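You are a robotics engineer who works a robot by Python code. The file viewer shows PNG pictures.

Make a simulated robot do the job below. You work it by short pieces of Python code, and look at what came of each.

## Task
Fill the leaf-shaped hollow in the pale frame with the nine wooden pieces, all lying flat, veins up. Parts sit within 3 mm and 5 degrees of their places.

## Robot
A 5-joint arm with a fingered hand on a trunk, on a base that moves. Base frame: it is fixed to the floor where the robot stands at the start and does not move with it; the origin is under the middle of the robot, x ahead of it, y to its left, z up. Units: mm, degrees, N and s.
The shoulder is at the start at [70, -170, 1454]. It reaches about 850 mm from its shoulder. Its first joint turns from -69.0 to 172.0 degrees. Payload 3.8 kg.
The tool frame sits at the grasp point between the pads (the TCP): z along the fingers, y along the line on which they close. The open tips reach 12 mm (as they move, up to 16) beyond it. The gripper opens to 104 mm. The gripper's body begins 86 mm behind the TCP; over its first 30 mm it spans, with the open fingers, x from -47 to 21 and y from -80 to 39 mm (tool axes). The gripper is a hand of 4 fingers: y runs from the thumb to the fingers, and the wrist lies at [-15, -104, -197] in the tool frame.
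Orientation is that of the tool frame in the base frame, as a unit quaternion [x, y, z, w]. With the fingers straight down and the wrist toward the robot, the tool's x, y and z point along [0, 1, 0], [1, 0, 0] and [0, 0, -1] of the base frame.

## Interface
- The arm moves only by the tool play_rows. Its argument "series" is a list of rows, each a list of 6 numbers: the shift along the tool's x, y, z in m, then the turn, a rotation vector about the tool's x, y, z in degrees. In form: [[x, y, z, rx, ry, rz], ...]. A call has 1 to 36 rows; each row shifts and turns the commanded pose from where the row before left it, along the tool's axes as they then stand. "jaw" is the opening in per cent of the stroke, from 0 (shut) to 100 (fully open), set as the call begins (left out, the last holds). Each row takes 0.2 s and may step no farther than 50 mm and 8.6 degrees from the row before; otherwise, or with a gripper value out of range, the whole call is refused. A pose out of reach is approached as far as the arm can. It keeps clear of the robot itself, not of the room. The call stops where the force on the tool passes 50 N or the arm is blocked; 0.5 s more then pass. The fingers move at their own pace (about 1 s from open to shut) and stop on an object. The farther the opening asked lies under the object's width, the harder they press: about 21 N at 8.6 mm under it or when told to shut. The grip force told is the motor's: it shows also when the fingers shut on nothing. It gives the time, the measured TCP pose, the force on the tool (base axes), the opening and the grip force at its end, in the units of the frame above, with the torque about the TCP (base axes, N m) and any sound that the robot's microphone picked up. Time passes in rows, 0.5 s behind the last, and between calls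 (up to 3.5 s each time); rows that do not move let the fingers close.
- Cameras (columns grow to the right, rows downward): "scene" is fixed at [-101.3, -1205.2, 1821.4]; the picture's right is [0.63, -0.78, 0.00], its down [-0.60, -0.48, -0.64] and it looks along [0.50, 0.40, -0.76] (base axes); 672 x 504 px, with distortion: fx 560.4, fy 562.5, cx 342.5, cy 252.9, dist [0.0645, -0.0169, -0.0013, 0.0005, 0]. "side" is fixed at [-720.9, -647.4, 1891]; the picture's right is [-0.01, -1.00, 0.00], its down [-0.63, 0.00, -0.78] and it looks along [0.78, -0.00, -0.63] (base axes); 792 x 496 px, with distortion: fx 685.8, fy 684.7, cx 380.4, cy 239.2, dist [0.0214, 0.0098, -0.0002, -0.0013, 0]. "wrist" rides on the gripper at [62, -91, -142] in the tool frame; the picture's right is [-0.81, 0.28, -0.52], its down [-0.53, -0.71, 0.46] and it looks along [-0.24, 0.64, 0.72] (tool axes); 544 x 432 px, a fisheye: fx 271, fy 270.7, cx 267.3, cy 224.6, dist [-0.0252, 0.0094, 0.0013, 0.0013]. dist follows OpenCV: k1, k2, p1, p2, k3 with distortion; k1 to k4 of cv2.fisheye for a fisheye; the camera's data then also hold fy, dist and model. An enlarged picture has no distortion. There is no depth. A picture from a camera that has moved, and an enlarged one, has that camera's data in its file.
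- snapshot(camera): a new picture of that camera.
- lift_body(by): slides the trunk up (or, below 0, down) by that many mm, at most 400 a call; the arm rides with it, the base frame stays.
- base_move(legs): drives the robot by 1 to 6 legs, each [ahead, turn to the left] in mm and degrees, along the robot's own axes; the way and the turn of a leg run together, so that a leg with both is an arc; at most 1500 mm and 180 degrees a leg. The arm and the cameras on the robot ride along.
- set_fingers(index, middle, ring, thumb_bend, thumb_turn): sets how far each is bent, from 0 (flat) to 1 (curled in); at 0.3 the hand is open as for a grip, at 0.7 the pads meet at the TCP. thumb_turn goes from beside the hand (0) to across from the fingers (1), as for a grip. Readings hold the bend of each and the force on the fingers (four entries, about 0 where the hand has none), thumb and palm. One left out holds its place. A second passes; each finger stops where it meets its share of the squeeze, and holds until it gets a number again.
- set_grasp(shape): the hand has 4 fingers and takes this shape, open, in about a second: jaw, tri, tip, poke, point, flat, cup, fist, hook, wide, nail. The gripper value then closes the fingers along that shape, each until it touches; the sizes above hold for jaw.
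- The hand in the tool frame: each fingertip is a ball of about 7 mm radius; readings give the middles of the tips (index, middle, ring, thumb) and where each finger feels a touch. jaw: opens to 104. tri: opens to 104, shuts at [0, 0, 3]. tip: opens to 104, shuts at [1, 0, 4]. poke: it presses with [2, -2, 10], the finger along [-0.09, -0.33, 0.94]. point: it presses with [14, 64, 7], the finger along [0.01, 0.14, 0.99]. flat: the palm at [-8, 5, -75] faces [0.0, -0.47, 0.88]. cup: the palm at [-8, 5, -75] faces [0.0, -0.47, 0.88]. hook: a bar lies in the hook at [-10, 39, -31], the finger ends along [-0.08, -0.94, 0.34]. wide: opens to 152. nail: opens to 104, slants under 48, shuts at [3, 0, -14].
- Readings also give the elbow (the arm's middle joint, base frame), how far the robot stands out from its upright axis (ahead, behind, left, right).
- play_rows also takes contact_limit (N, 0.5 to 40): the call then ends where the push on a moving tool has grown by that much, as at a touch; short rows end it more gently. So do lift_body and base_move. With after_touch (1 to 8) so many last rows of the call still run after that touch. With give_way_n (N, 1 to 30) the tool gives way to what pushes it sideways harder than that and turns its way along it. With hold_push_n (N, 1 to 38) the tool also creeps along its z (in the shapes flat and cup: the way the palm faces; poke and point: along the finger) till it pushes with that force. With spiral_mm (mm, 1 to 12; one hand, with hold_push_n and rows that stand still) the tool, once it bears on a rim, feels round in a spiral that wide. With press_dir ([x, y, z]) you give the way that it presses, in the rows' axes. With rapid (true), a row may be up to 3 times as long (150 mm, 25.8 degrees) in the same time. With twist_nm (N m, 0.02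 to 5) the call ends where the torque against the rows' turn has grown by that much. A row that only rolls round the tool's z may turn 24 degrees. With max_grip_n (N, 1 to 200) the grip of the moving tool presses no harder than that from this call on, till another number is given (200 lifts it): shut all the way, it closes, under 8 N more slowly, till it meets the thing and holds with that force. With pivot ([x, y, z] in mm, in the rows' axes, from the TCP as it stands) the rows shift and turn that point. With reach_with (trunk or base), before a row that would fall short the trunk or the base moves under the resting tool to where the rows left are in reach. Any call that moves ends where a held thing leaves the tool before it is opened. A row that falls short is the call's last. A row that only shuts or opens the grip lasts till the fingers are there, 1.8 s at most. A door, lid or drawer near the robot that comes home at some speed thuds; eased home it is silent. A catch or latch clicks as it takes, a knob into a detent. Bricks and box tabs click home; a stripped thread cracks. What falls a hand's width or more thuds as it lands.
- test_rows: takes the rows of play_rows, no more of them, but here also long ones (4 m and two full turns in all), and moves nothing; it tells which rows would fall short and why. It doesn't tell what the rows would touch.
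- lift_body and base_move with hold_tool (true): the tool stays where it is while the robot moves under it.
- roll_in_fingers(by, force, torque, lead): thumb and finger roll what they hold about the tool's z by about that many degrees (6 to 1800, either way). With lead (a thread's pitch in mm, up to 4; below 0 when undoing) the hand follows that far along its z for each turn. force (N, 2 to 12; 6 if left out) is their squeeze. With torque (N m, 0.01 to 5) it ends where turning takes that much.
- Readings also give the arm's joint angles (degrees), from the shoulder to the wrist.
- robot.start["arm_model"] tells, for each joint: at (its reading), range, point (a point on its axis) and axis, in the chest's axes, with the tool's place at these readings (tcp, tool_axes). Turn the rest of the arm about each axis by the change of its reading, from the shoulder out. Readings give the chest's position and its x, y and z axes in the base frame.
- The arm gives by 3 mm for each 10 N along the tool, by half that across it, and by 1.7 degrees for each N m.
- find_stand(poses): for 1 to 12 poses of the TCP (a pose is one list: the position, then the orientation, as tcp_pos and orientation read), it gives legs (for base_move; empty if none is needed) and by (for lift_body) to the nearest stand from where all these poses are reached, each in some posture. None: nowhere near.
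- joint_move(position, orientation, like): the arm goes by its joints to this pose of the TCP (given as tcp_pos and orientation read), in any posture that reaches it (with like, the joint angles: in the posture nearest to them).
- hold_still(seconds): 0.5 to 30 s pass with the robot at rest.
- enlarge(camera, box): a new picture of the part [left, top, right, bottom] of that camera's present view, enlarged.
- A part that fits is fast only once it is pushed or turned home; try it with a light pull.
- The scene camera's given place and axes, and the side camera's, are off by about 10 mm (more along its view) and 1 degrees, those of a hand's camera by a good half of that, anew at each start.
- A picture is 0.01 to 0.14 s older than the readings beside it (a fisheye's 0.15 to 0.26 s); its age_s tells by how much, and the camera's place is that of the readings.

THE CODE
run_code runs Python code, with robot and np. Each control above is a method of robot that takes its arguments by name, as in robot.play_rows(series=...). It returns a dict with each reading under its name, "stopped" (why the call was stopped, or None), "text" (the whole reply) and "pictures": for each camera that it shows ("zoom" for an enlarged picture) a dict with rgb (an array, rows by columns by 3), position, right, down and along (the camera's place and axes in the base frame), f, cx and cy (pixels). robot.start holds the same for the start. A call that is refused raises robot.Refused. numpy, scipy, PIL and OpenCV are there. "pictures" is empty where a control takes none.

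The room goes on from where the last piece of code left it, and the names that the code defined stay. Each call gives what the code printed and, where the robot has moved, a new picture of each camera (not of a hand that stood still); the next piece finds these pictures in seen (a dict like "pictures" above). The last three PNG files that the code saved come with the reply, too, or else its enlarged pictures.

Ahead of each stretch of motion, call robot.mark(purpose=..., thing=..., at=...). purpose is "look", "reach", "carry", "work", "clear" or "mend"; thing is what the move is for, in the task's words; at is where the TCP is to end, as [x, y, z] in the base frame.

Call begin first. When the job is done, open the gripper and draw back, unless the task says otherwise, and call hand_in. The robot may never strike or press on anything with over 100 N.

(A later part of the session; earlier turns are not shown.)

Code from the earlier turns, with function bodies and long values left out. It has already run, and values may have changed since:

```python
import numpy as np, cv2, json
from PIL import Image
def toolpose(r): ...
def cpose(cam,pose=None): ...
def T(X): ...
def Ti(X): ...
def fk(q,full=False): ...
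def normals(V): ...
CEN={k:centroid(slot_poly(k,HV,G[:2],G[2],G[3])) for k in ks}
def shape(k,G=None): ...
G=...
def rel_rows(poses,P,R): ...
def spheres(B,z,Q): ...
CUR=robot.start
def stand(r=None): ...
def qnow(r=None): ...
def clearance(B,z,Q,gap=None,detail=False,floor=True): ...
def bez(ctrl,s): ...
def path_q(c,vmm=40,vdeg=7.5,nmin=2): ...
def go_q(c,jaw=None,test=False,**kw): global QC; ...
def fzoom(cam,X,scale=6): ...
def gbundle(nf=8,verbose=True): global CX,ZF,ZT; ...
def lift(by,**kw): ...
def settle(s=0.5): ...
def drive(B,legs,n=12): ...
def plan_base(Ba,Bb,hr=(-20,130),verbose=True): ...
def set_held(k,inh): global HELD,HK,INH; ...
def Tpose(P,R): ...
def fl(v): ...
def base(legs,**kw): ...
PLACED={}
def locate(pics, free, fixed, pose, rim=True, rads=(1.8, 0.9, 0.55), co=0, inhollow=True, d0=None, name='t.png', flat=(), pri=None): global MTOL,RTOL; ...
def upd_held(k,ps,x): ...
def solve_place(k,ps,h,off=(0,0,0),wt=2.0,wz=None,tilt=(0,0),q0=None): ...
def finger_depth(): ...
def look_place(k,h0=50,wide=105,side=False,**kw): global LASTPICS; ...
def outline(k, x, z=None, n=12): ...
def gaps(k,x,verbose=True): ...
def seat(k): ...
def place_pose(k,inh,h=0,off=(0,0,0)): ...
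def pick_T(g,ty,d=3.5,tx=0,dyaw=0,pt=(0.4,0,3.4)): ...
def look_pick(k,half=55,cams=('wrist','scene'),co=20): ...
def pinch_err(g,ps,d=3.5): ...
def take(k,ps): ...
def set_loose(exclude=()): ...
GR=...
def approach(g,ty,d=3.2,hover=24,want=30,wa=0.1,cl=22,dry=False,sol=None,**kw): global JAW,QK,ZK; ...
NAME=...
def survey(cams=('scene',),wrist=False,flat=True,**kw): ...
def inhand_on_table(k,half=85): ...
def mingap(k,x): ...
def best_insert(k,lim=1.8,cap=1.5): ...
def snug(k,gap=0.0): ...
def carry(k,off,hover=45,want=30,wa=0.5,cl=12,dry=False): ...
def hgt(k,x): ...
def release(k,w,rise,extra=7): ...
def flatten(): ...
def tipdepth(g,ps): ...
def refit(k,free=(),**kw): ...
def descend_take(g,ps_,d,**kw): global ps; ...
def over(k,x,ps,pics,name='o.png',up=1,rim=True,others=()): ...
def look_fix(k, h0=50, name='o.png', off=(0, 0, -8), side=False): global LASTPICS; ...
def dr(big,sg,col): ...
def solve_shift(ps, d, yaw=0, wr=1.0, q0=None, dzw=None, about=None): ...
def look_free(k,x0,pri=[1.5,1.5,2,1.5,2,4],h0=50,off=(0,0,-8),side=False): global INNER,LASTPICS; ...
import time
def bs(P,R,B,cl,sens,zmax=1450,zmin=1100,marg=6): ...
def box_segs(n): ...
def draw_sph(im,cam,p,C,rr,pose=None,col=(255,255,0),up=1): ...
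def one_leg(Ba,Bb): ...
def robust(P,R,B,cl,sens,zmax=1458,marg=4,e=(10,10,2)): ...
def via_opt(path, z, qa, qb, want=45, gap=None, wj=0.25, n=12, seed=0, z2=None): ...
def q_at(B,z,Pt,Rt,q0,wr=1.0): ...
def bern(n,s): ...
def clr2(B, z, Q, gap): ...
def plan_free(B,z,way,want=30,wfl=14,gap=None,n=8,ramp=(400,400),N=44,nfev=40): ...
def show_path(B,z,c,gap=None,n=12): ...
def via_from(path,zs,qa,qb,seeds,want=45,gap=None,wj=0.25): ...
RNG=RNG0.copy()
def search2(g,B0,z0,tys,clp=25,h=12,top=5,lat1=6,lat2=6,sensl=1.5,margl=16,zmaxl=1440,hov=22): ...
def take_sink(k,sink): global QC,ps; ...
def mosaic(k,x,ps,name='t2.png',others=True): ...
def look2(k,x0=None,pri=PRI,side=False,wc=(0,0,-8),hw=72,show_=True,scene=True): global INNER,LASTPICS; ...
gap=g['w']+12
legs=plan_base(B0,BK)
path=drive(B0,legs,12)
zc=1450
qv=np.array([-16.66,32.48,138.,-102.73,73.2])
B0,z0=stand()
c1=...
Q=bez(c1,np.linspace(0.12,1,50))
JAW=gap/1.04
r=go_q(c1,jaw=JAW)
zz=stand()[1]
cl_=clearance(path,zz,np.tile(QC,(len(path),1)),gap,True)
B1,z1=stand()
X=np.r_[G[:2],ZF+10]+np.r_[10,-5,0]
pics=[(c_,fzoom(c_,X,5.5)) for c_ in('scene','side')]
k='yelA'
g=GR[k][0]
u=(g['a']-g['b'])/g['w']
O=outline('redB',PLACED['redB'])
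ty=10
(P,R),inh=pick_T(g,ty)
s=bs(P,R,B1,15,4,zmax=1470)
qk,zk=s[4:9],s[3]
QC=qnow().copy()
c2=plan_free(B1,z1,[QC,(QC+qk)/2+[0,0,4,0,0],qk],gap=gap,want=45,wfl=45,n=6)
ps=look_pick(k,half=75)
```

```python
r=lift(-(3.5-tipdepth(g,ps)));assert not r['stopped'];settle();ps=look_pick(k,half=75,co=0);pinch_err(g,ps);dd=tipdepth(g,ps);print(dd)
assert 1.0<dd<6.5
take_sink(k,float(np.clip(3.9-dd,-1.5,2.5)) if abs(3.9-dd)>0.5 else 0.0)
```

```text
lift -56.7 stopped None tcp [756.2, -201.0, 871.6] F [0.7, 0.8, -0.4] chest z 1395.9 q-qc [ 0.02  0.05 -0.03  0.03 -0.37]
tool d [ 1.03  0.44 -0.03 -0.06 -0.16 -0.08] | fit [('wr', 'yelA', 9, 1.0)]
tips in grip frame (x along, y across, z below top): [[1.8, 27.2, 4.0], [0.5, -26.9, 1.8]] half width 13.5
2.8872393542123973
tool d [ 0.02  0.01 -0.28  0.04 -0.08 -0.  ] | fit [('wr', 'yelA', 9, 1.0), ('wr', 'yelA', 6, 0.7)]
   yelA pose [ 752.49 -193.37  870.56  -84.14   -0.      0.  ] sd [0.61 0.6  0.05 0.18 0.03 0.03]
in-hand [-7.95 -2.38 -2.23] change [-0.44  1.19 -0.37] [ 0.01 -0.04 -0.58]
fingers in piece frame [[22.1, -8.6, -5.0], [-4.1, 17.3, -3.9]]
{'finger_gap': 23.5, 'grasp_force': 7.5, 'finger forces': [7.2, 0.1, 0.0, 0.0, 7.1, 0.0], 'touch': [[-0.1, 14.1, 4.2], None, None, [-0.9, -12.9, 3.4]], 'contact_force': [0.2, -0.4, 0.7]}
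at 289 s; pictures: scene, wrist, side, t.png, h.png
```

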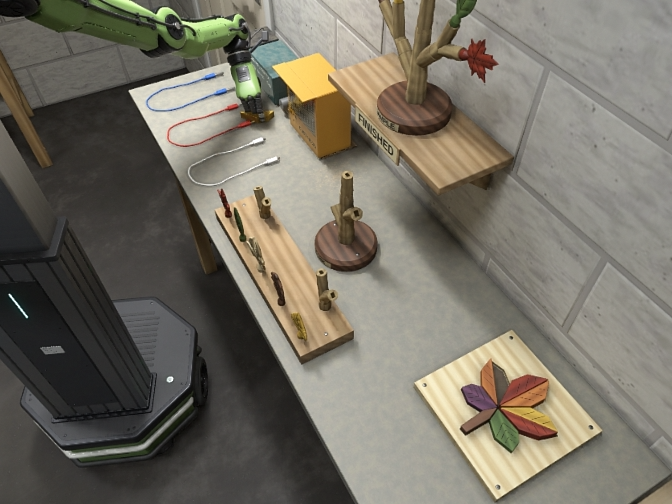

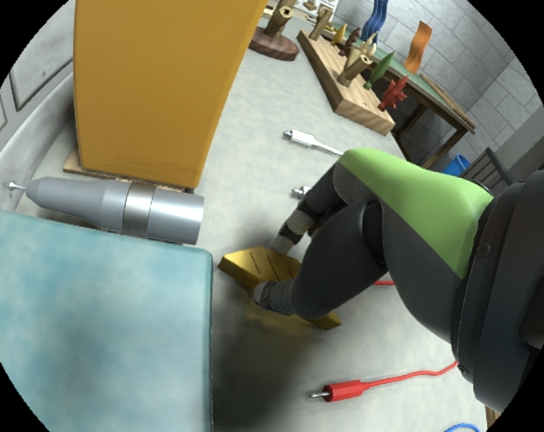

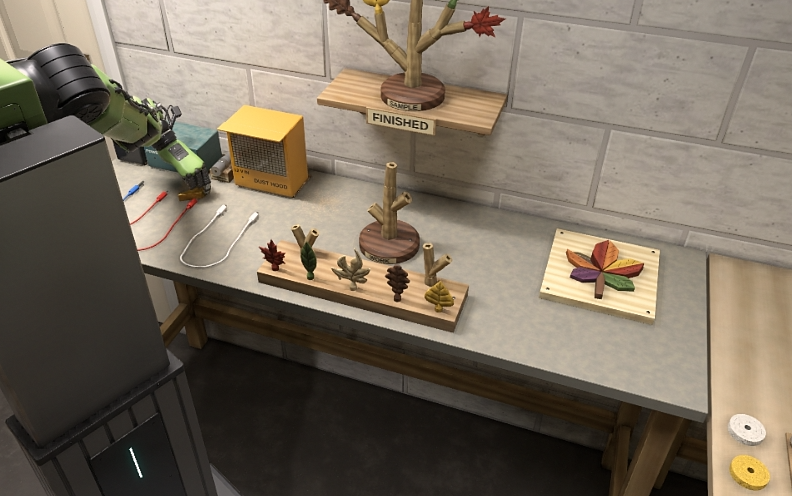

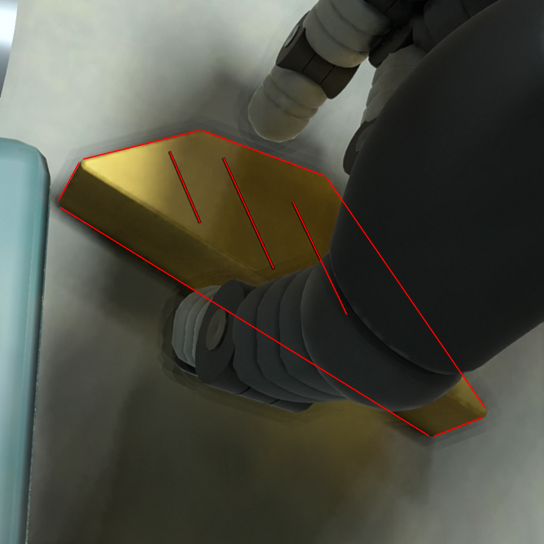

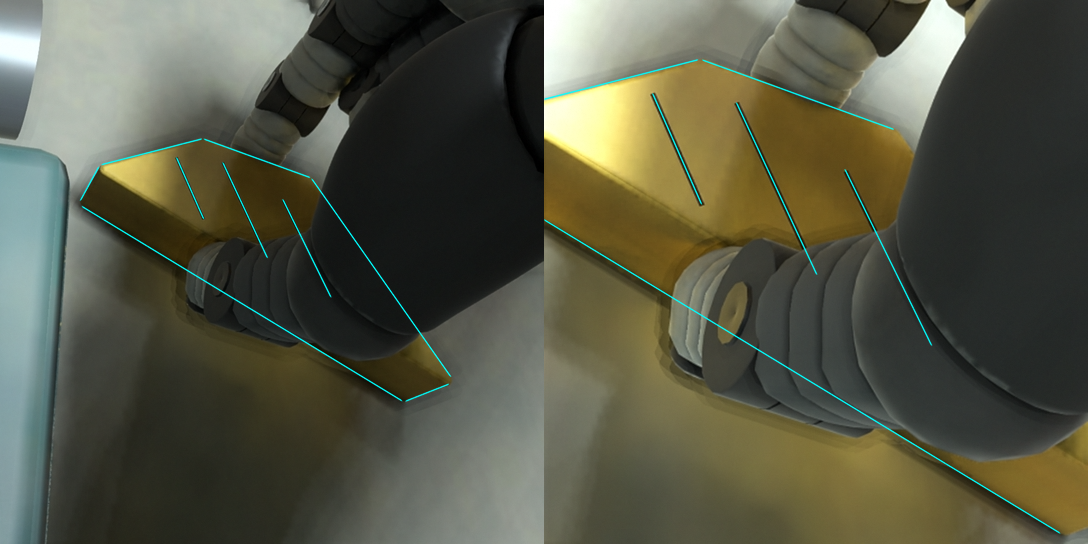

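```python
QC=qnow().copy();set_loose();B1,z1=stand();gp=CUR['finger_gap'];Pl,Rl=Tpose(*place_pose(k,INH,14))
V=shape(k);pts=T(np.c_[np.vstack([V,(V+np.roll(V,1,0))/2])+CEN[k],np.full(8,ZF+22)])
def vis(s):
    C,rr,_,_=spheres(s[:3],s[3],s[4:9]);C=np.vstack([C[0],np.r_[s[:2],s[3]-50],np.r_[s[:2]-180*np.array([np.cos(np.radians(s[2])),np.sin(np.radians(s[2]))]),1300]]);rr=np.r_[rr*0.85,170,140];o=[]
    for cam in('scene','side'):
        c=T(cpose(cam,None)[0]);n=0
        for p_ in pts:
            d=(p_-c)/np.linalg.norm(p_-c);t_=(C-c)@d;n+=(np.linalg.norm(C-c-t_[:,None]*d,axis=1)>rr).all()
        o.append(n)
    return o
rs=[]
for xx in (100,140,180,220,260):
    for yy in (-620,-560,-500,-440,-380):
        for hh in range(30,92,4):
            B=np.array([xx,yy,hh],float);s=bs(Pl,Rl,B,10,1.7,zmax=1440,marg=10)
            if s is not None and s[4]<100:
                al,t,lat=one_leg(B1,B);rs.append((abs(al[0])+4*abs(lat[0])+3*abs(t[0]),s))
rs.sort(key=lambda r:r[0])
for c_,s in rs[:16]: print(round(c_),s,vis(s),robust(Pl,Rl,s[:3],10,2.2,zmax=1455,e=(10,10,1.5))[0])
```

```text
1175 [ 140.   -560.     74.   1413.83  -49.88   52.24   22.43   16.39  140.93   16.12    1.64    6.3    29.9 ] [np.int64(2), np.int64(7)] 5
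1222 [ 140.   -560.     70.   1413.81  -52.54   55.94   32.21   10.2   141.83   13.46    1.58    7.98   29.9 ] [np.int64(2), np.int64(7)] 9
1253 [ 180.   -440.     54.   1370.71  -53.66   64.74   34.66   16.64  136.32   12.34    1.54    5.95   29.9 ] [np.int64(2), np.int64(7)] 9
1256 [ 180.   -500.     66.   1426.07  -44.98   52.22   20.61   19.5   131.63   18.61    1.58    5.74   29.9 ] [np.int64(2), np.int64(7)] 4
1274 [ 220.   -380.     46.   1357.24  -52.89   67.61   35.18   20.19  131.91   13.11    1.56    5.67   29.9 ] [np.int64(2), np.int64(7)] 9
1275 [ 140.   -560.     66.   1406.61  -55.56   60.48   41.03    4.97  143.69   10.44    1.46    8.19   29.9 ] [np.int64(2), np.int64(7)] 9
1300 [ 180.   -440.     50.   1363.07  -55.82   69.43   41.95   12.32  138.12   10.18    1.39    5.28   29.9 ] [np.int64(2), np.int64(7)] 9
1308 [ 220.   -380.     42.   1348.85  -54.79   72.33   42.15   16.09  133.69   11.21    1.41    4.91   29.9 ] [np.int64(2), np.int64(7)] 9
1313 [ 180.   -500.     62.   1425.79  -47.69   55.63   31.     12.94  132.39   18.31    1.55    7.48   29.9 ] [np.int64(2), np.int64(7)] 9
1355 [ 260.   -380.     50.   1407.56  -44.69   56.78   23.76   25.43  122.06   21.31    1.58    5.96   29.9 ] [np.int64(2), np.int64(7)] 6
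1369 [ 180.   -500.     58.   1417.21  -50.85   59.98   40.51    7.32  134.23   15.15    1.46    7.97   29.9 ] [np.int64(2), np.int64(7)] 9
1373 [ 220.   -440.     54.   1422.17  -46.25   57.13   31.73   15.96  126.34   19.75    1.5     6.89   29.9 ] [np.int64(2), np.int64(7)] 9
1386 [ 260.   -380.     46.   1404.63  -47.1    60.41   33.42   19.41  123.03   18.9     1.47    6.3    29.9 ] [np.int64(2), np.int64(7)] 9
1415 [ 260.   -380.     42.   1394.79  -49.63   64.84   41.99   14.35  124.79   16.37    1.36    6.02   29.9 ] [np.int64(2), np.int64(7)] 9
1416 [ 220.   -440.     50.   1412.73  -49.21   61.47   41.07   10.45  128.14   16.79    1.4     7.07   29.9 ] [np.int64(2), np.int64(7)] 9
1423 [ 180.   -500.     54.   1403.62  -54.03   65.15   48.76    2.7   136.85   11.97    1.31    7.09   29.9 ] [np.int64(2), np.int64(7)] 9
at 289 s; pictures: none, as the robot has not moved
```

```python
BL=np.array([178,-478,57.]);s2=bs(Pl,Rl,BL,10,2);print(s2,robust(Pl,Rl,BL,10,2.2,zmax=1455,e=(12,12,2)))
legs=plan_base(B1,BL);path=drive(B1,legs,10);print(path[::3].round());zc=1438;t0=time.time()
seeds=[np.array(q_,float) for q_ in ([-10,30,135,-100,110],[-35,50,135,-70,120],[10,25,115,-100,130])]
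qv=via_from(path,zc,QC,s2[4:9],seeds,want=58,gap=gp,wj=0.25);print(time.time()-t0)
c1=plan_free(B1,zc,[QC,(QC+qv)/2,qv],gap=gp,want=45,wfl=50,n=6);show_path(B1,zc,c1,gp,8)
c2=plan_free(BL,zc,[qv,np.array([-45,55,115,-60,125.]),np.array([-58,62,75,-20,130.]),s2[4:9]],gap=gp,want=45,wfl=46,n=6);show_path(BL,zc,c2,gp,12)
```

```text
[ 178.   -478.     57.   1400.04  -51.97   61.52   37.75   11.17  135.24   14.03    1.47    6.89   29.9 ] (9, (1373, 1428))
legs [[-82.0, 35.1], [-288.6, 0.0], [-56.6, -45.4]] cost 991
[[ 133.  -61.   67.]
 [ 126.  -85.   78.]
 [ 123. -109.   88.]
 [ 124. -134.   99.]
 [ 138. -198.  102.]
 [ 157. -283.  102.]
 [ 175. -367.  102.]
 [ 189. -429.   98.]
 [ 189. -446.   84.]
 [ 185. -463.   71.]
 [ 178. -478.   57.]]
1390 [   5.65   27.36  108.45 -109.    148.92] tcp start [ 671.89  207.43 1028.77] end [ 756.31 -309.93 1028.77] [(58, 'b3', 30, 29), (58, 'trunk', 8, 30), (58, 'visor', 31, 27)]
1395 [   5.25   29.12  109.77 -109.    135.76] tcp start [ 673.4   204.2  1035.45] end [ 757.21 -313.38 1035.45] [(58, 'b3', 30, 28), (58, 'sign', 8, 30), (58, 'trunk', 8, 30)]
10.078213214874268
free path: len 202 [('handp', 24, 0), ('ctrl', 31, 0), ('visor', 51, 0), ('hood', 52, 0), ('wall', 101, 0)] floor 45
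    [777.  87. 913.] [ 37.  31.  27. -99. 154.] handp 24 floor 40
    [766. 100. 924.] [  32.   30.   39. -105.  153.] ctrl 36 floor 52
    [756. 120. 934.] [  27.   29.   52. -109.  153.] ctrl 45 floor 61
    [745. 141. 946.] [  22.   29.   64. -111.  152.] ctrl 55 floor 72
    [731. 161. 962.] [  18.   28.   76. -111.  151.] ctrl 70 floor 86
    [715. 179. 981.] [  13.   28.   88. -111.  151.] ctrl 92 floor 104
    [ 694.  194. 1004.] [   9.   28.   99. -110.  150.] ctrl 122 floor 125
    [ 672.  207. 1029.] [   6.   27.  108. -109.  149.] ctrl 156 floor 149
free path: len 805 [('b1', 20, 34), ('tr', 24, 33), ('p_redB', 25, 79), ('p_orgA', 26, 79), ('p_orgB', 27, 79)] floor 49
    [ 756. -310. 1029.] [   6.   27.  108. -109.  149.] trunk 58 floor 149
    [ 725. -343. 1087.] [  -6.   34.  129. -110.  165.] trunk 46 floor 203
    [ 692. -380. 1094.] [ -23.   45.  140. -101.  167.] trunk 45 floor 204
    [ 667. -411. 1061.] [-39.  56. 140. -87. 161.] trunk 46 floor 171
    [ 669. -458. 1006.] [-50.  65. 131. -73. 151.] leaves 40 floor 123
    [ 711. -527.  958.] [-57.  72. 117. -60. 142.] tr 28 floor 84
    [ 780. -609.  937.] [-61.  76. 101. -49. 139.] trunk 63 floor 61
    [ 846. -696.  942.] [-62.  76.  85. -40. 143.] shelf 59 floor 65
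    [ 883. -778.  957.] [-62.  74.  71. -32. 152.] shelf 42 floor 66
    [ 884. -846.  962.] [-62.  70.  60. -23. 162.] p_orgB 52 floor 66
    [ 863. -885.  952.] [-60.  66.  51. -10. 162.] p_redB 38 floor 56
    [ 844. -881.  934.] [-52.  62.  38.  11. 135.] p_redB 25 floor 43
at 289 s; pictures: none, as the robot has not moved
```

```python
t0=time.time();zc=1445
seeds=[np.array(q_,float) for q_ in ([-45,55,138,-90,130],[-35,45,138,-100,110],[-55,60,135,-85,150])]
qv=via_from(path,zc,np.array([-40,55,130,-85,140.]),np.array([-60,66,110,-70,140.]),seeds,want=55,gap=gp,wj=0.15);print(time.time()-t0)
c1=plan_free(B1,zc,[QC,np.array([0,35,90,-105,150.]),qv],gap=gp,want=45,wfl=50,n=6);show_path(B1,zc,c1,gp,8)
c2=plan_free(BL,zc,[qv,np.array([-58,65,115,-65,140.]),np.array([-61,68,75,-25,140.]),s2[4:9]],gap=gp,want=45,wfl=46,n=6);show_path(BL,zc,c2,gp,12)
```

```text
466 [-47.01  75.15 138.   -70.04 126.55] tcp start [ 591.16  105.55 1062.26] end [ 658.65 -395.71 1062.26] [(55, 'leaves', 30, 24), (55, 'trunk', 12, 30), (60, 'b3', 30, 25)]
467 [-49.14  78.31 138.   -68.78 119.51] tcp start [ 588.23   97.2  1057.44] end [ 654.27 -403.4  1057.44] [(55, 'leaves', 30, 24), (55, 'trunk', 12, 30), (58, 'b3', 30, 25)]
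10.830835103988647
free path: len 237 [('handp', 24, 0), ('ctrl', 31, 0), ('visor', 48, 2), ('hood', 52, 0), ('wall', 101, 0)] floor 49
    [777.  87. 920.] [ 37.  31.  27. -99. 154.] handp 24 floor 47
    [770.  89. 925.] [  24.   31.   50. -104.  148.] handp 32 floor 51
    [758.  93. 934.] [  11.   32.   72. -104.  144.] ctrl 44 floor 58
    [737.  95. 952.] [ -1.  35.  92. -99. 140.] visor 65 floor 73
    [710.  96. 980.] [-14.  40. 108. -92. 136.] visor 74 floor 97
    [ 675.   97. 1011.] [-26.  48. 121. -84. 133.] visor 100 floor 126
    [ 635.  100. 1040.] [-38.  60. 131. -76. 129.] visor 140 floor 155
    [ 591.  106. 1062.] [-47.  75. 138. -70. 127.] sample 163 floor 183
free path: len 572 [('p_redB', 32, 79), ('p_orgA', 33, 79), ('p_orgB', 34, 79), ('p_stem', 37, 79), ('p_yelB', 37, 79)] floor 46
    [ 659. -396. 1062.] [-47.  75. 138. -70. 127.] trunk 55 floor 183
    [ 654. -458. 1047.] [-54.  78. 139. -80. 122.] trunk 45 floor 171
    [ 672. -508. 1033.] [-58.  80. 136. -84. 118.] b1 44 floor 151
    [ 702. -551. 1017.] [-60.  80. 129. -83. 115.] b1 44 floor 131
    [ 737. -591.  999.] [-61.  80. 119. -78. 113.] b1 56 floor 111
    [ 772. -631.  980.] [-62.  79. 109. -70. 113.] shelf 74 floor 92
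    [ 805. -673.  964.] [-62.  77.  99. -60. 115.] b1 69 floor 76
    [ 832. -717.  952.] [-62.  76.  87. -48. 118.] shelf 62 floor 66
    [ 852. -761.  945.] [-61.  73.  76. -35. 122.] p_orgB 65 floor 61
    [ 863. -804.  943.] [-60.  71.  64. -20. 127.] p_orgB 50 floor 49
    [ 862. -845.  944.] [-57.  67.  52.  -5. 132.] p_orgB 44 floor 48
    [ 844. -881.  941.] [-52.  62.  38.  11. 135.] p_redB 32 floor 50
at 289 s; pictures: none, as the robot has not moved
```

```python
robot.mark(purpose='carry',thing=NAME[k],at=fl(place_pose(k,INH,14)[0]))
lift(zc-z1);r=go_q(c1);print(r['finger_gap']);assert r['finger_gap']>18 and not r['stopped']
QC=qnow().copy();B1,z1=stand();path=drive(B1,legs,14);cl,f_,nm=clr2(path,z1,np.tile(QC,(len(path),1)),gp);m=cl.min(0);print(z1,[(nm[j],round(m[j])) for j in np.argsort(m)[:6]]);assert m.min()>42
base(legs);B2,z2=stand();QC=qnow().copy();off=np.array([0.6,1.2,0.2]);gaps(k,seat(k)+[*off[:2],0,off[2],0,0])
s2=bs(*Tpose(*place_pose(k,INH,14,off)),B2,10,2.4);print(s2,'hover h',z2-s2[3]+14)
c2=plan_free(B2,z2,[QC,np.array([-58,78,120,-75,120.]),np.array([-61,72,75,-30,125.]),s2[4:9]],gap=gp,want=45,wfl=46,n=6);show_path(B2,z2,c2,gp,12)
```

```text
lift 49.1 stopped None tcp [756.8, -201.0, 918.2] F [0.3, 0.0, -0.8] chest z 1442.6 q-qc [-0.1  0.1  0.3 -0.3  0. ]
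rows 21 q-qc [ 0.21 -0.45  0.   -0.06 -0.35]
23.1
1444.3 [('leaves', 52), ('trunk', 54), ('b3', 57), ('b4', 61), ('sample', 77), ('tl', 95)]
base: stopped None stand [ 179.74 -472.16   57.07] 1445.0 gap 21.5 clock 300.6 q-qc [ 0.8 -1.6  0.  -0.7 -1.6]
  gaps yelA {'frame': [0.15, 0.18], 'notch': [1.2, 1.58], 'purple': 2.88, 'redB': 1.02, 'orgB': 0.51, 'orgA': 3.43}
[ 179.74 -472.16   57.07 1399.55  -51.47   61.07   36.24   12.51  134.52   14.53    1.49    6.8    29.99] hover h 59.45254680863832
free path: len 579 [('p_redB', 32, 79), ('p_orgA', 34, 79), ('p_orgB', 35, 79), ('p_stem', 37, 79), ('p_yelB', 37, 79)] floor 46
    [ 660. -390. 1062.] [-46.  73. 138. -71. 125.] trunk 54 floor 182
    [ 654. -449. 1050.] [-53.  76. 140. -81. 121.] trunk 45 floor 174
    [ 668. -499. 1038.] [-57.  78. 137. -86. 120.] trunk 45 floor 157
    [ 693. -541. 1023.] [-59.  79. 131. -86. 119.] tr 44 floor 138
    [ 726. -582. 1003.] [-61.  78. 122. -81. 119.] b1 50 floor 116
    [ 762. -623.  981.] [-62.  77. 111. -73. 120.] b1 65 floor 94
    [ 797. -667.  962.] [-62.  76. 100. -62. 121.] b1 74 floor 75
    [ 827. -712.  948.] [-62.  74.  88. -48. 123.] shelf 67 floor 63
    [ 851. -758.  941.] [-61.  72.  75. -33. 126.] p_orgB 60 floor 58
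    [ 864. -802.  941.] [-59.  70.  62. -18. 129.] p_orgB 45 floor 48
    [ 864. -843.  944.] [-56.  66.  49.  -2. 132.] p_orgB 44 floor 49
    [ 844. -879.  942.] [-51.  61.  36.  13. 135.] p_redB 32 floor 51
at 301 s; pictures: scene, wrist, side
```

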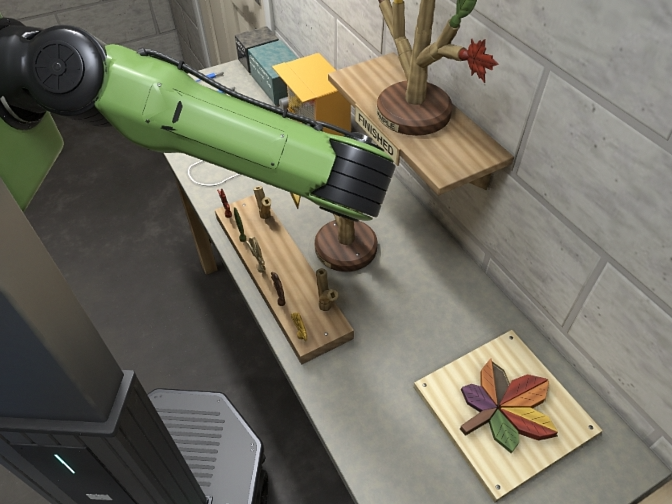

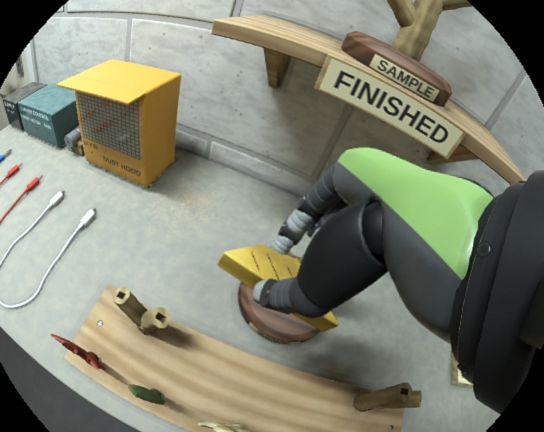

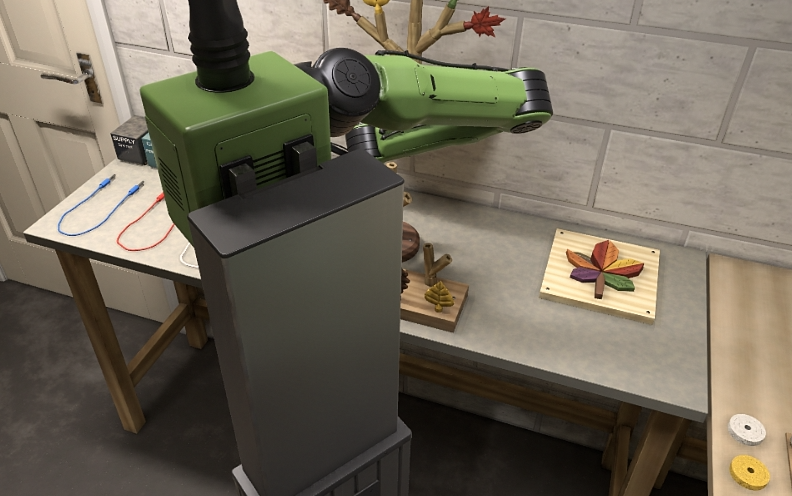

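```python
Q=path_q(c2);rows=rel_rows([fk(q) for q in Q],*fk(QC));tr_=robot.test_rows(series=rows[:36])['text'][:120];print(len(rows),tr_);assert 'every row' in tr_
r=go_q(c2);settle();ps,x=look_place(k,72,pri=[2,2,1.5,3,2,2],co=14,side=True,name=None);ps,x=look2(k,x,side=True,wc=(0,0,-8),hw=85);upd_held(k,ps,x);print(finger_depth(),CUR['finger_gap'],CUR['touch'])
```

```text
20 every row is in reach
fingertips at the last pose, as now bent (base frame): [[481.0, -1140.0, 937.0], [453.0, -1138.0, 
rows 20 q-qc [-0.43  0.13  0.06  0.09  0.48]
tool d [-1.99 -0.45  0.68 -0.14  0.04 -0.13] | fit [('wr', 'yelA', 9, 1.1), ('wr', 'rim', 2, 0.5), ('wr', 'purple', 3, 1.7), ('wr', 'green', 4, 0.7), ('wr', 'redB', 3, 1.3), ('wr', 'orgB', 4, 0.8), ('wr', 'stem', 1, 0.8), ('wr', 'redA', 5, 1.3), ('wr', 'orgA', 3, 0.9), ('wr', 'yelA', 9, 1.3), ('wr', 'rim', 3, 1.9), ('wr', 'purple', 11, 1.6), ('wr', 'green', 11, 1.2), ('wr', 'redB', 3, 2.0), ('wr', 'orgB', 4, 1.8), ('wr', 'stem', 2, 1.4), ('wr', 'redA', 5, 1.2), ('wr', 'orgA', 3, 2.1), ('sc', 'yelA', 4, 2.2), ('si', 'yelA', 8, 1.4)]
   yelA vs slot [-2.   -2.05 59.23 -1.42  2.53 -1.33] sd [0.07 0.05 0.08 0.09 0.16 0.17]
in-hand [-8.21 -1.62 -1.43] change [-0.26  0.77  0.79] [0.63 2.88 1.65]
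tool d [-2.07 -0.44  0.76 -0.12 -0.02 -0.11] | fit [('wr', 'yelA', 10, 1.2), ('wr', 'rim', 3, 1.4), ('wr', 'purple', 13, 1.6), ('wr', 'green', 12, 0.7), ('wr', 'redB', 4, 1.4), ('wr', 'orgB', 5, 1.3), ('wr', 'stem', 4, 0.8), ('wr', 'yelB', 1, 0.8), ('wr', 'redA', 5, 0.9), ('wr', 'orgA', 3, 0.8), ('wr', 'yelA', 10, 1.3), ('wr', 'rim', 3, 1.8), ('wr', 'purple', 12, 1.6), ('wr', 'green', 12, 1.2), ('wr', 'redB', 4, 1.6), ('wr', 'orgB', 6, 1.6), ('wr', 'stem', 4, 1.0), ('wr', 'yelB', 1, 0.6), ('wr', 'redA', 5, 1.0), ('wr', 'orgA', 2, 1.3), ('sc', 'yelA', 4, 2.3), ('si', 'yelA', 9, 1.4)]
   yelA vs slot [-2.11 -2.06 59.24 -1.41  2.43 -1.56] sd [0.07 0.05 0.08 0.09 0.15 0.16]
  gaps yelA {'frame': [0.7, 0.55], 'notch': [4.65, 1.22], 'purple': 0.72, 'redB': -0.88, 'orgB': -0.25, 'orgA': 2.52}
in-hand [-8.25 -1.62 -1.37] change [-0.03 -0.01  0.06] [-0.21  0.05 -0.03]
[[20.63 -8.22 -4.78]
 [-4.75 17.06 -2.87]] 21.6 [[-0.6, 15.6, 4.3], None, None, [-0.7, -11.7, 2.9]]
at 306 s; pictures: scene, wrist, side, t2.png
```

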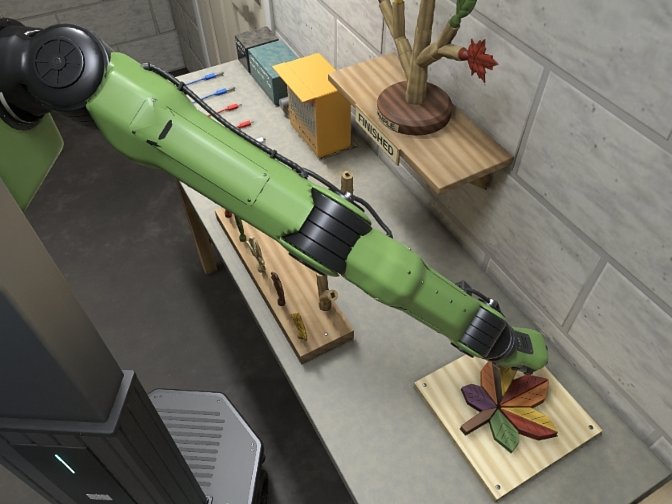

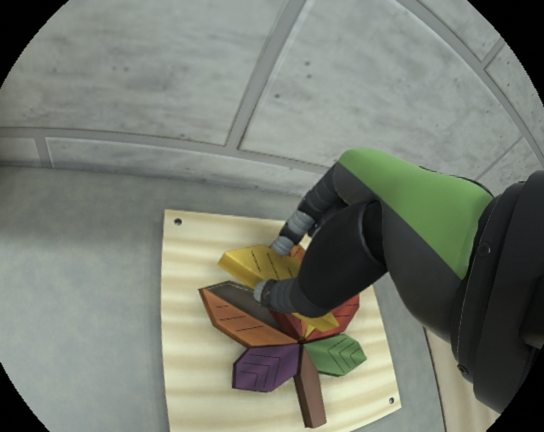

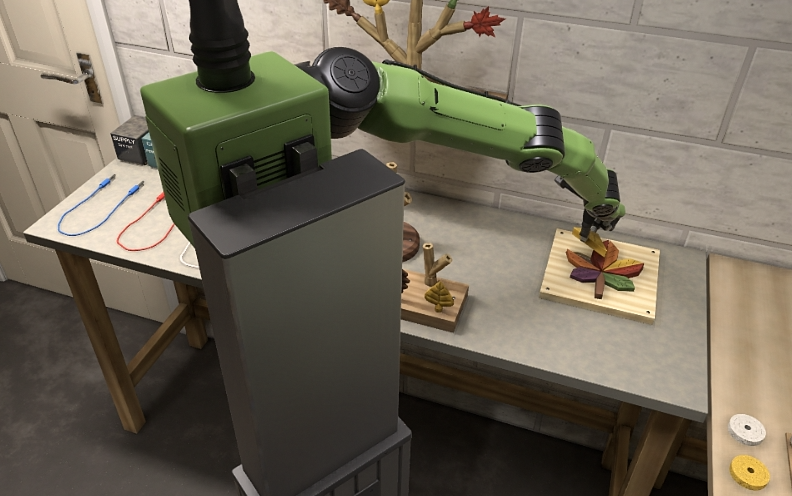

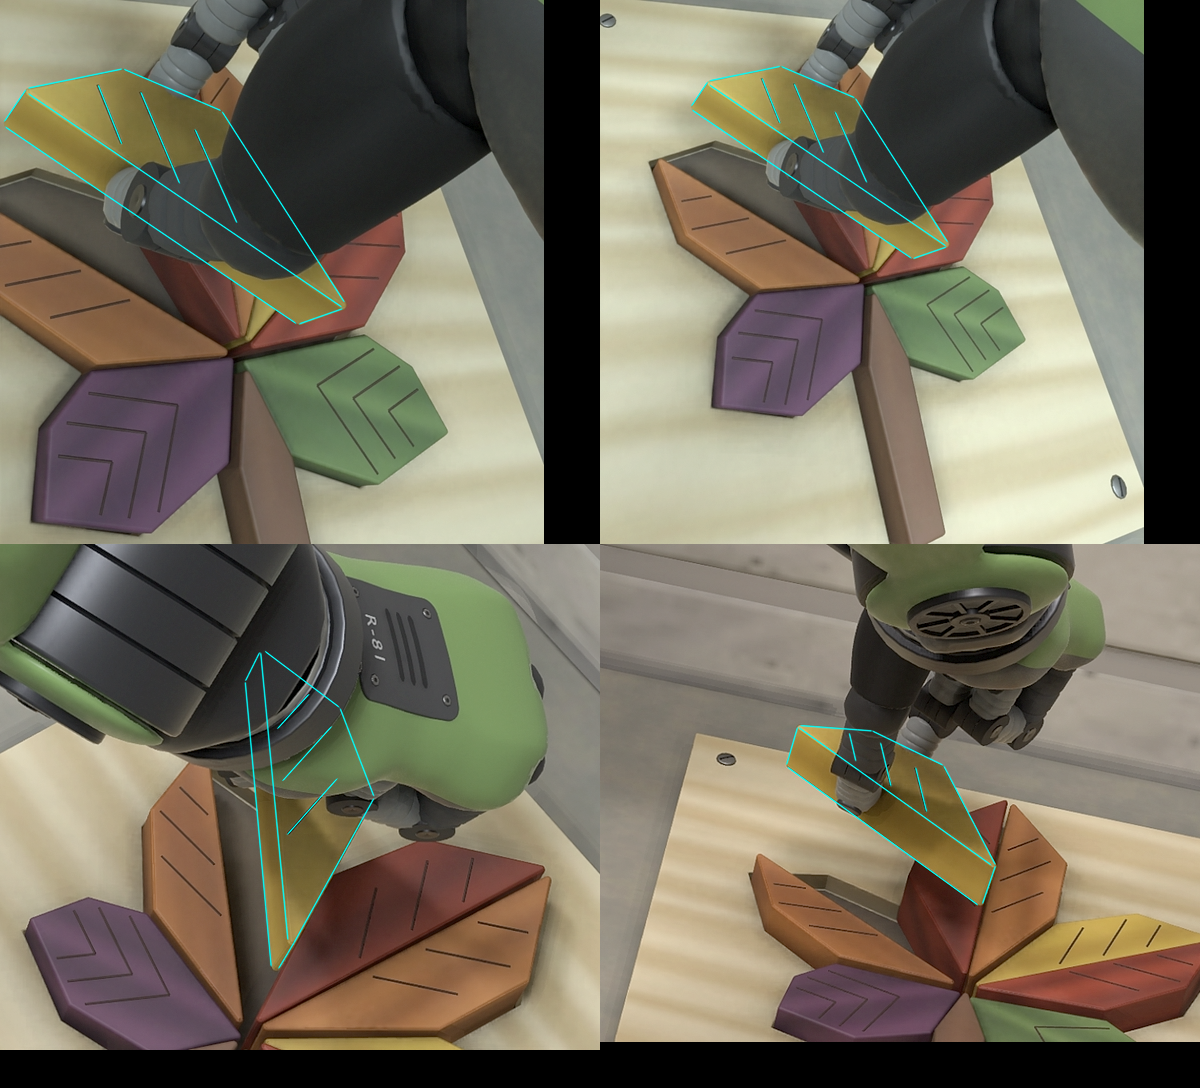

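```python
off=np.array([1.7,1.45,0.25]);gaps(k,seat(k)+[*off[:2],0,off[2],0,0])
q,dz=solve_place(k,ps,28,off=off,wt=3)
assert (np.minimum(q-RNG[:,0],RNG[:,1]-q)>4).all() and 28-dz>30
go_q([QC,q],nmin=3);r=lift(dz);settle();ps,x=look2(k,side=True,hw=85);upd_held(k,ps,x);print(finger_depth(),CUR['finger_gap'],CUR['touch'],CUR['contact_force'])
```

```text
gaps yelA {'frame': [-0.93, -0.9], 'notch': [0.69, 1.7], 'redB': 1.11, 'orgB': 1.01}
place: dq [-1.95  1.21  3.72 -3.93 -1.03] dz -31.5 left [-0.   -0.    0.    0.    0.01 -0.02] h after rows 59.5
rows 3 q-qc [-0.28  0.11  0.05  0.02  0.31]
lift -31.5 stopped None tcp [471.0, -1122.5, 910.8] F [0.1, 0.4, -0.8] chest z 1415.3 q-qc [ 0.02 -0.09 -0.15  0.02  0.01]
tool d [-1.73 -1.01 -0.63 -0.04 -0.02 -0.03] | fit [('wr', 'yelA', 10, 1.1), ('wr', 'purple', 13, 1.5), ('wr', 'green', 12, 0.8), ('wr', 'redB', 5, 1.1), ('wr', 'orgB', 6, 1.0), ('wr', 'stem', 4, 0.9), ('wr', 'redA', 7, 1.0), ('wr', 'yelA', 10, 1.3), ('wr', 'rim', 1, 2.5), ('wr', 'purple', 13, 1.4), ('wr', 'green', 12, 1.1), ('wr', 'redB', 5, 1.0), ('wr', 'orgB', 7, 1.1), ('wr', 'stem', 4, 1.2), ('wr', 'yelB', 1, 2.5), ('wr', 'redA', 6, 1.2), ('sc', 'yelA', 5, 1.9), ('si', 'yelA', 9, 1.3)]
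   yelA vs slot [ 1.46  1.52 27.73  1.49 -0.02  0.19] sd [0.06 0.05 0.08 0.09 0.15 0.16]
  gaps yelA {'frame': [-0.44, -0.41], 'notch': [0.63, 1.93], 'redB': 0.14, 'orgB': -0.05, 'orgA': 3.18}
in-hand [-8.44 -1.95 -1.89] change [-0.2  -0.33 -0.52] [ 0.34 -0.11 -1.2 ]
[[20.89 -8.72 -5.19]
 [-3.95 17.09 -3.39]] 21.7 [[0.2, 14.3, 3.9], None, None, [-1.1, -12.3, 2.7]] [0.2, -0.3, -0.6]
at 309 s; pictures: scene, wrist, side, t2.png
```

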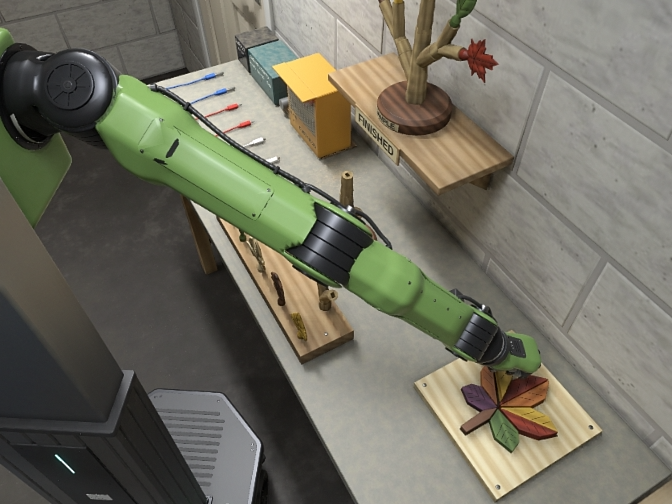

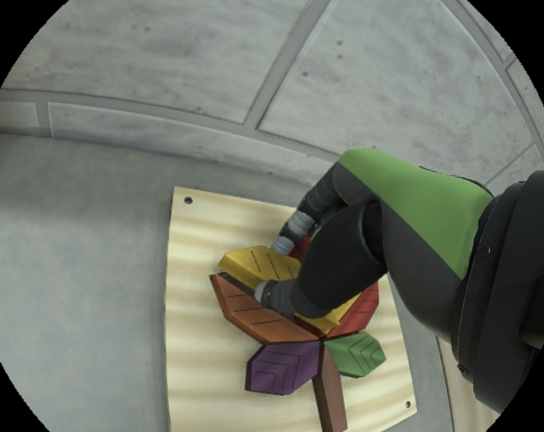

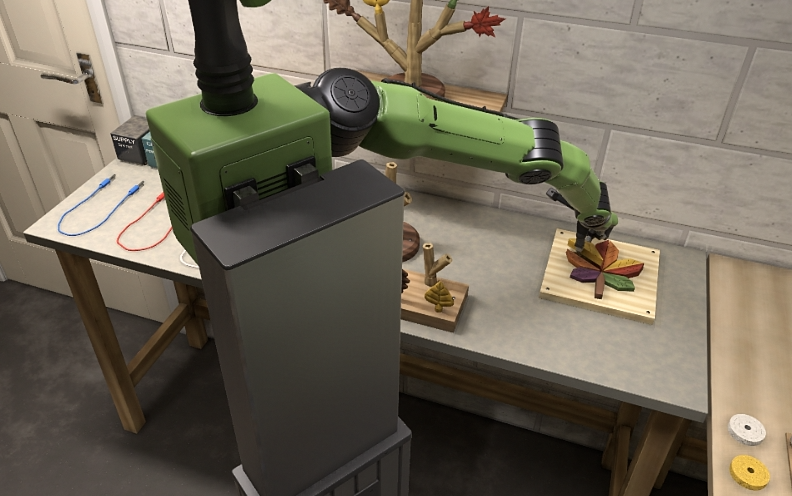

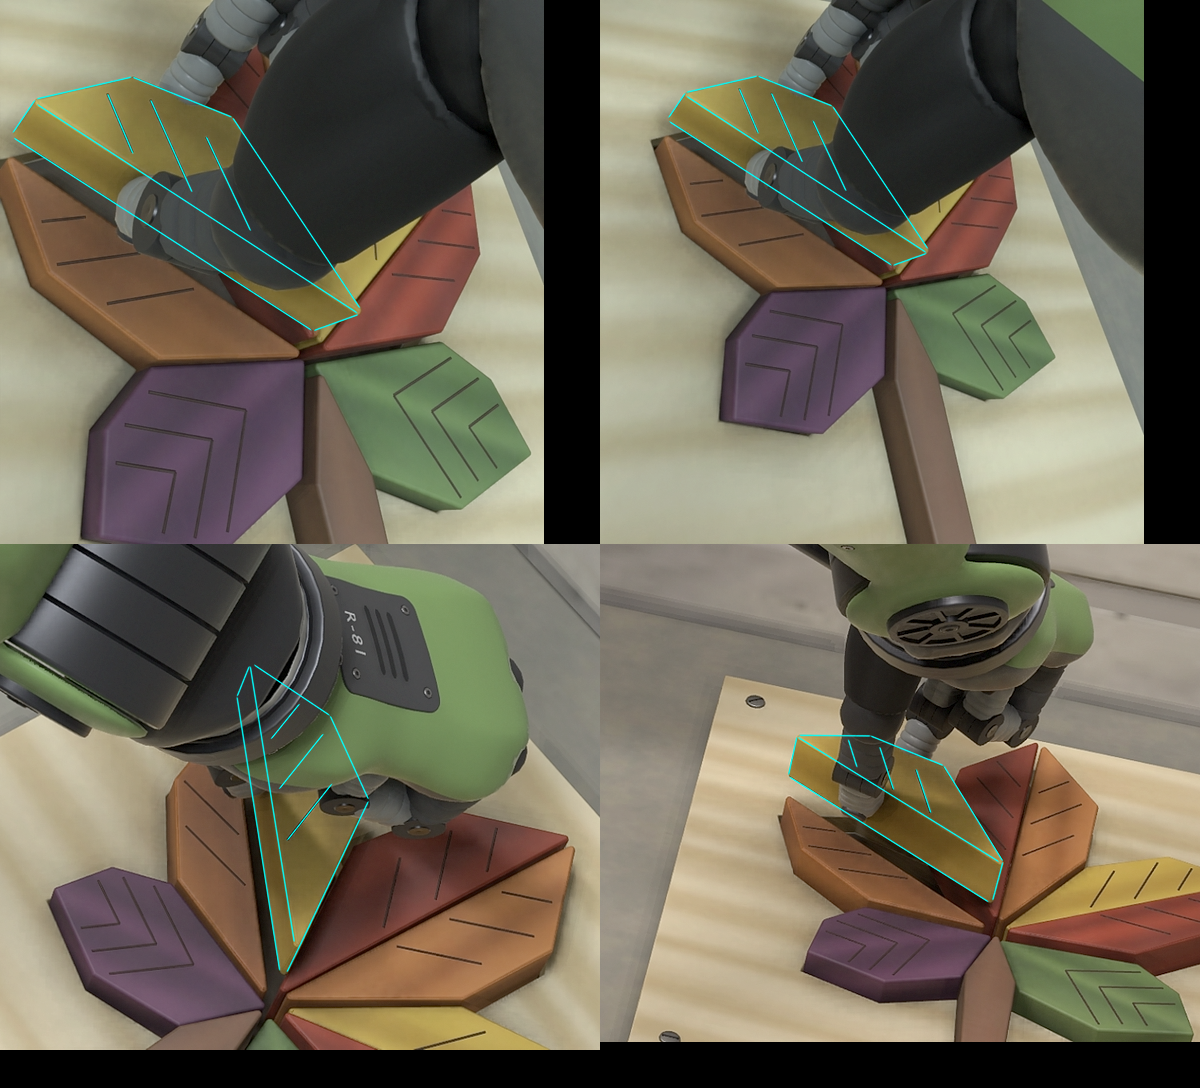

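```python
off=np.array([2.3,1.85,0.15]);gaps(k,seat(k)+[*off[:2],0,off[2],0,0])
q,dz=solve_place(k,ps,16.5,off=off,wt=1,wz=0.05)
go_q([QC,q],nmin=3);settle();ps,x=look2(k,side=True,hw=85,show_=False);upd_held(k,ps,x);gp_=gaps(k,x,False)
if gp_.get('redB',9)>0.5 and gp_.get('orgB',9)>0.5:
    r=lift(-(hgt(k,x)-16.5),contact_limit=2);settle();ps,x=look2(k,side=True,hw=85);upd_held(k,ps,x)
else: mosaic(k,x,ps)
print(finger_depth(),CUR['finger_gap'],CUR['touch'],CUR['contact_force'],CUR['finger forces'])
```

```text
gaps yelA {'frame': [-1.53, -1.49], 'notch': [0.4, 2.02], 'redB': 1.52, 'orgB': 0.96}
place: dq [-0.07 -0.    0.73 -1.46  1.22] dz -10.2 left [-0.    0.    0.    0.   -0.07 -0.24] h after rows 26.7
rows 3 q-qc [-0.11  0.01  0.12 -0.02 -0.02]
tool d [-1.64  0.64 -0.09  0.06  0.03 -0.09] | fit [('wr', 'yelA', 10, 1.1), ('wr', 'purple', 11, 1.6), ('wr', 'green', 12, 0.8), ('wr', 'redB', 4, 0.5), ('wr', 'orgB', 7, 0.9), ('wr', 'stem', 4, 0.8), ('wr', 'redA', 7, 0.9), ('wr', 'yelA', 10, 1.5), ('wr', 'rim', 1, 2.8), ('wr', 'purple', 13, 1.5), ('wr', 'green', 12, 1.1), ('wr', 'redB', 4, 0.4), ('wr', 'orgB', 7, 1.1), ('wr', 'stem', 4, 1.2), ('wr', 'redA', 6, 1.0), ('sc', 'yelA', 6, 1.7), ('si', 'yelA', 9, 1.2)]
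   yelA vs slot [ 2.29  2.51 26.9   0.23 -0.21 -0.16] sd [0.06 0.05 0.08 0.09 0.15 0.16]
  gaps yelA {'frame': [-1.53, -1.49], 'notch': [-0.12, 2.61], 'redB': 2.03, 'orgB': 0.59}
in-hand [-8.51 -1.83 -1.78] change [-0.07  0.12  0.12] [-0.13 -0.11  0.04]
lift -10.4 stopped None tcp [470.1, -1123.2, 897.9] F [-0.7, 0.3, -1.0] chest z 1403.0 q-qc [-0.21  0.01  0.02  0.08 -0.02]
tool d [-0.13 -0.05  0.03  0.07 -0.04 -0.1 ] | fit [('wr', 'yelA', 9, 1.1), ('wr', 'purple', 11, 1.8), ('wr', 'green', 11, 0.7), ('wr', 'redB', 2, 0.8), ('wr', 'orgB', 7, 1.1), ('wr', 'stem', 4, 0.8), ('wr', 'yelB', 1, 2.0), ('wr', 'redA', 7, 0.9), ('wr', 'orgA', 1, 0.1), ('wr', 'yelA', 9, 1.2), ('wr', 'rim', 1, 2.9), ('wr', 'purple', 13, 1.4), ('wr', 'green', 12, 1.1), ('wr', 'redB', 1, 0.9), ('wr', 'orgB', 7, 1.2), ('wr', 'stem', 4, 1.2), ('wr', 'yelB', 1, 2.2), ('wr', 'redA', 7, 1.2), ('wr', 'orgA', 1, 0.2), ('sc', 'yelA', 5, 1.0), ('si', 'yelA', 8, 1.2)]
   yelA vs slot [ 2.36  1.81 16.13  0.24 -0.69 -0.33] sd [0.06 0.05 0.08 0.09 0.16 0.16]
  gaps yelA {'frame': [-1.7, -1.66], 'notch': [0.67, 1.73], 'redB': 1.15, 'orgB': 1.37}
in-hand [-8.47 -1.78 -1.78] change [ 0.05  0.05 -0.01] [-0.41 -0.27 -0.08]
[[20.78 -8.52 -5.21]
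 [-4.08 17.26 -3.08]] 21.7 [[0.4, 14.6, 3.9], None, None, [-1.8, -11.7, 2.3]] [0.3, -0.2, -0.6] [6.8, 0.0, 0.0, 0.1, 6.7, 0.0]
at 312 s; pictures: scene, wrist, side, t2.png
```

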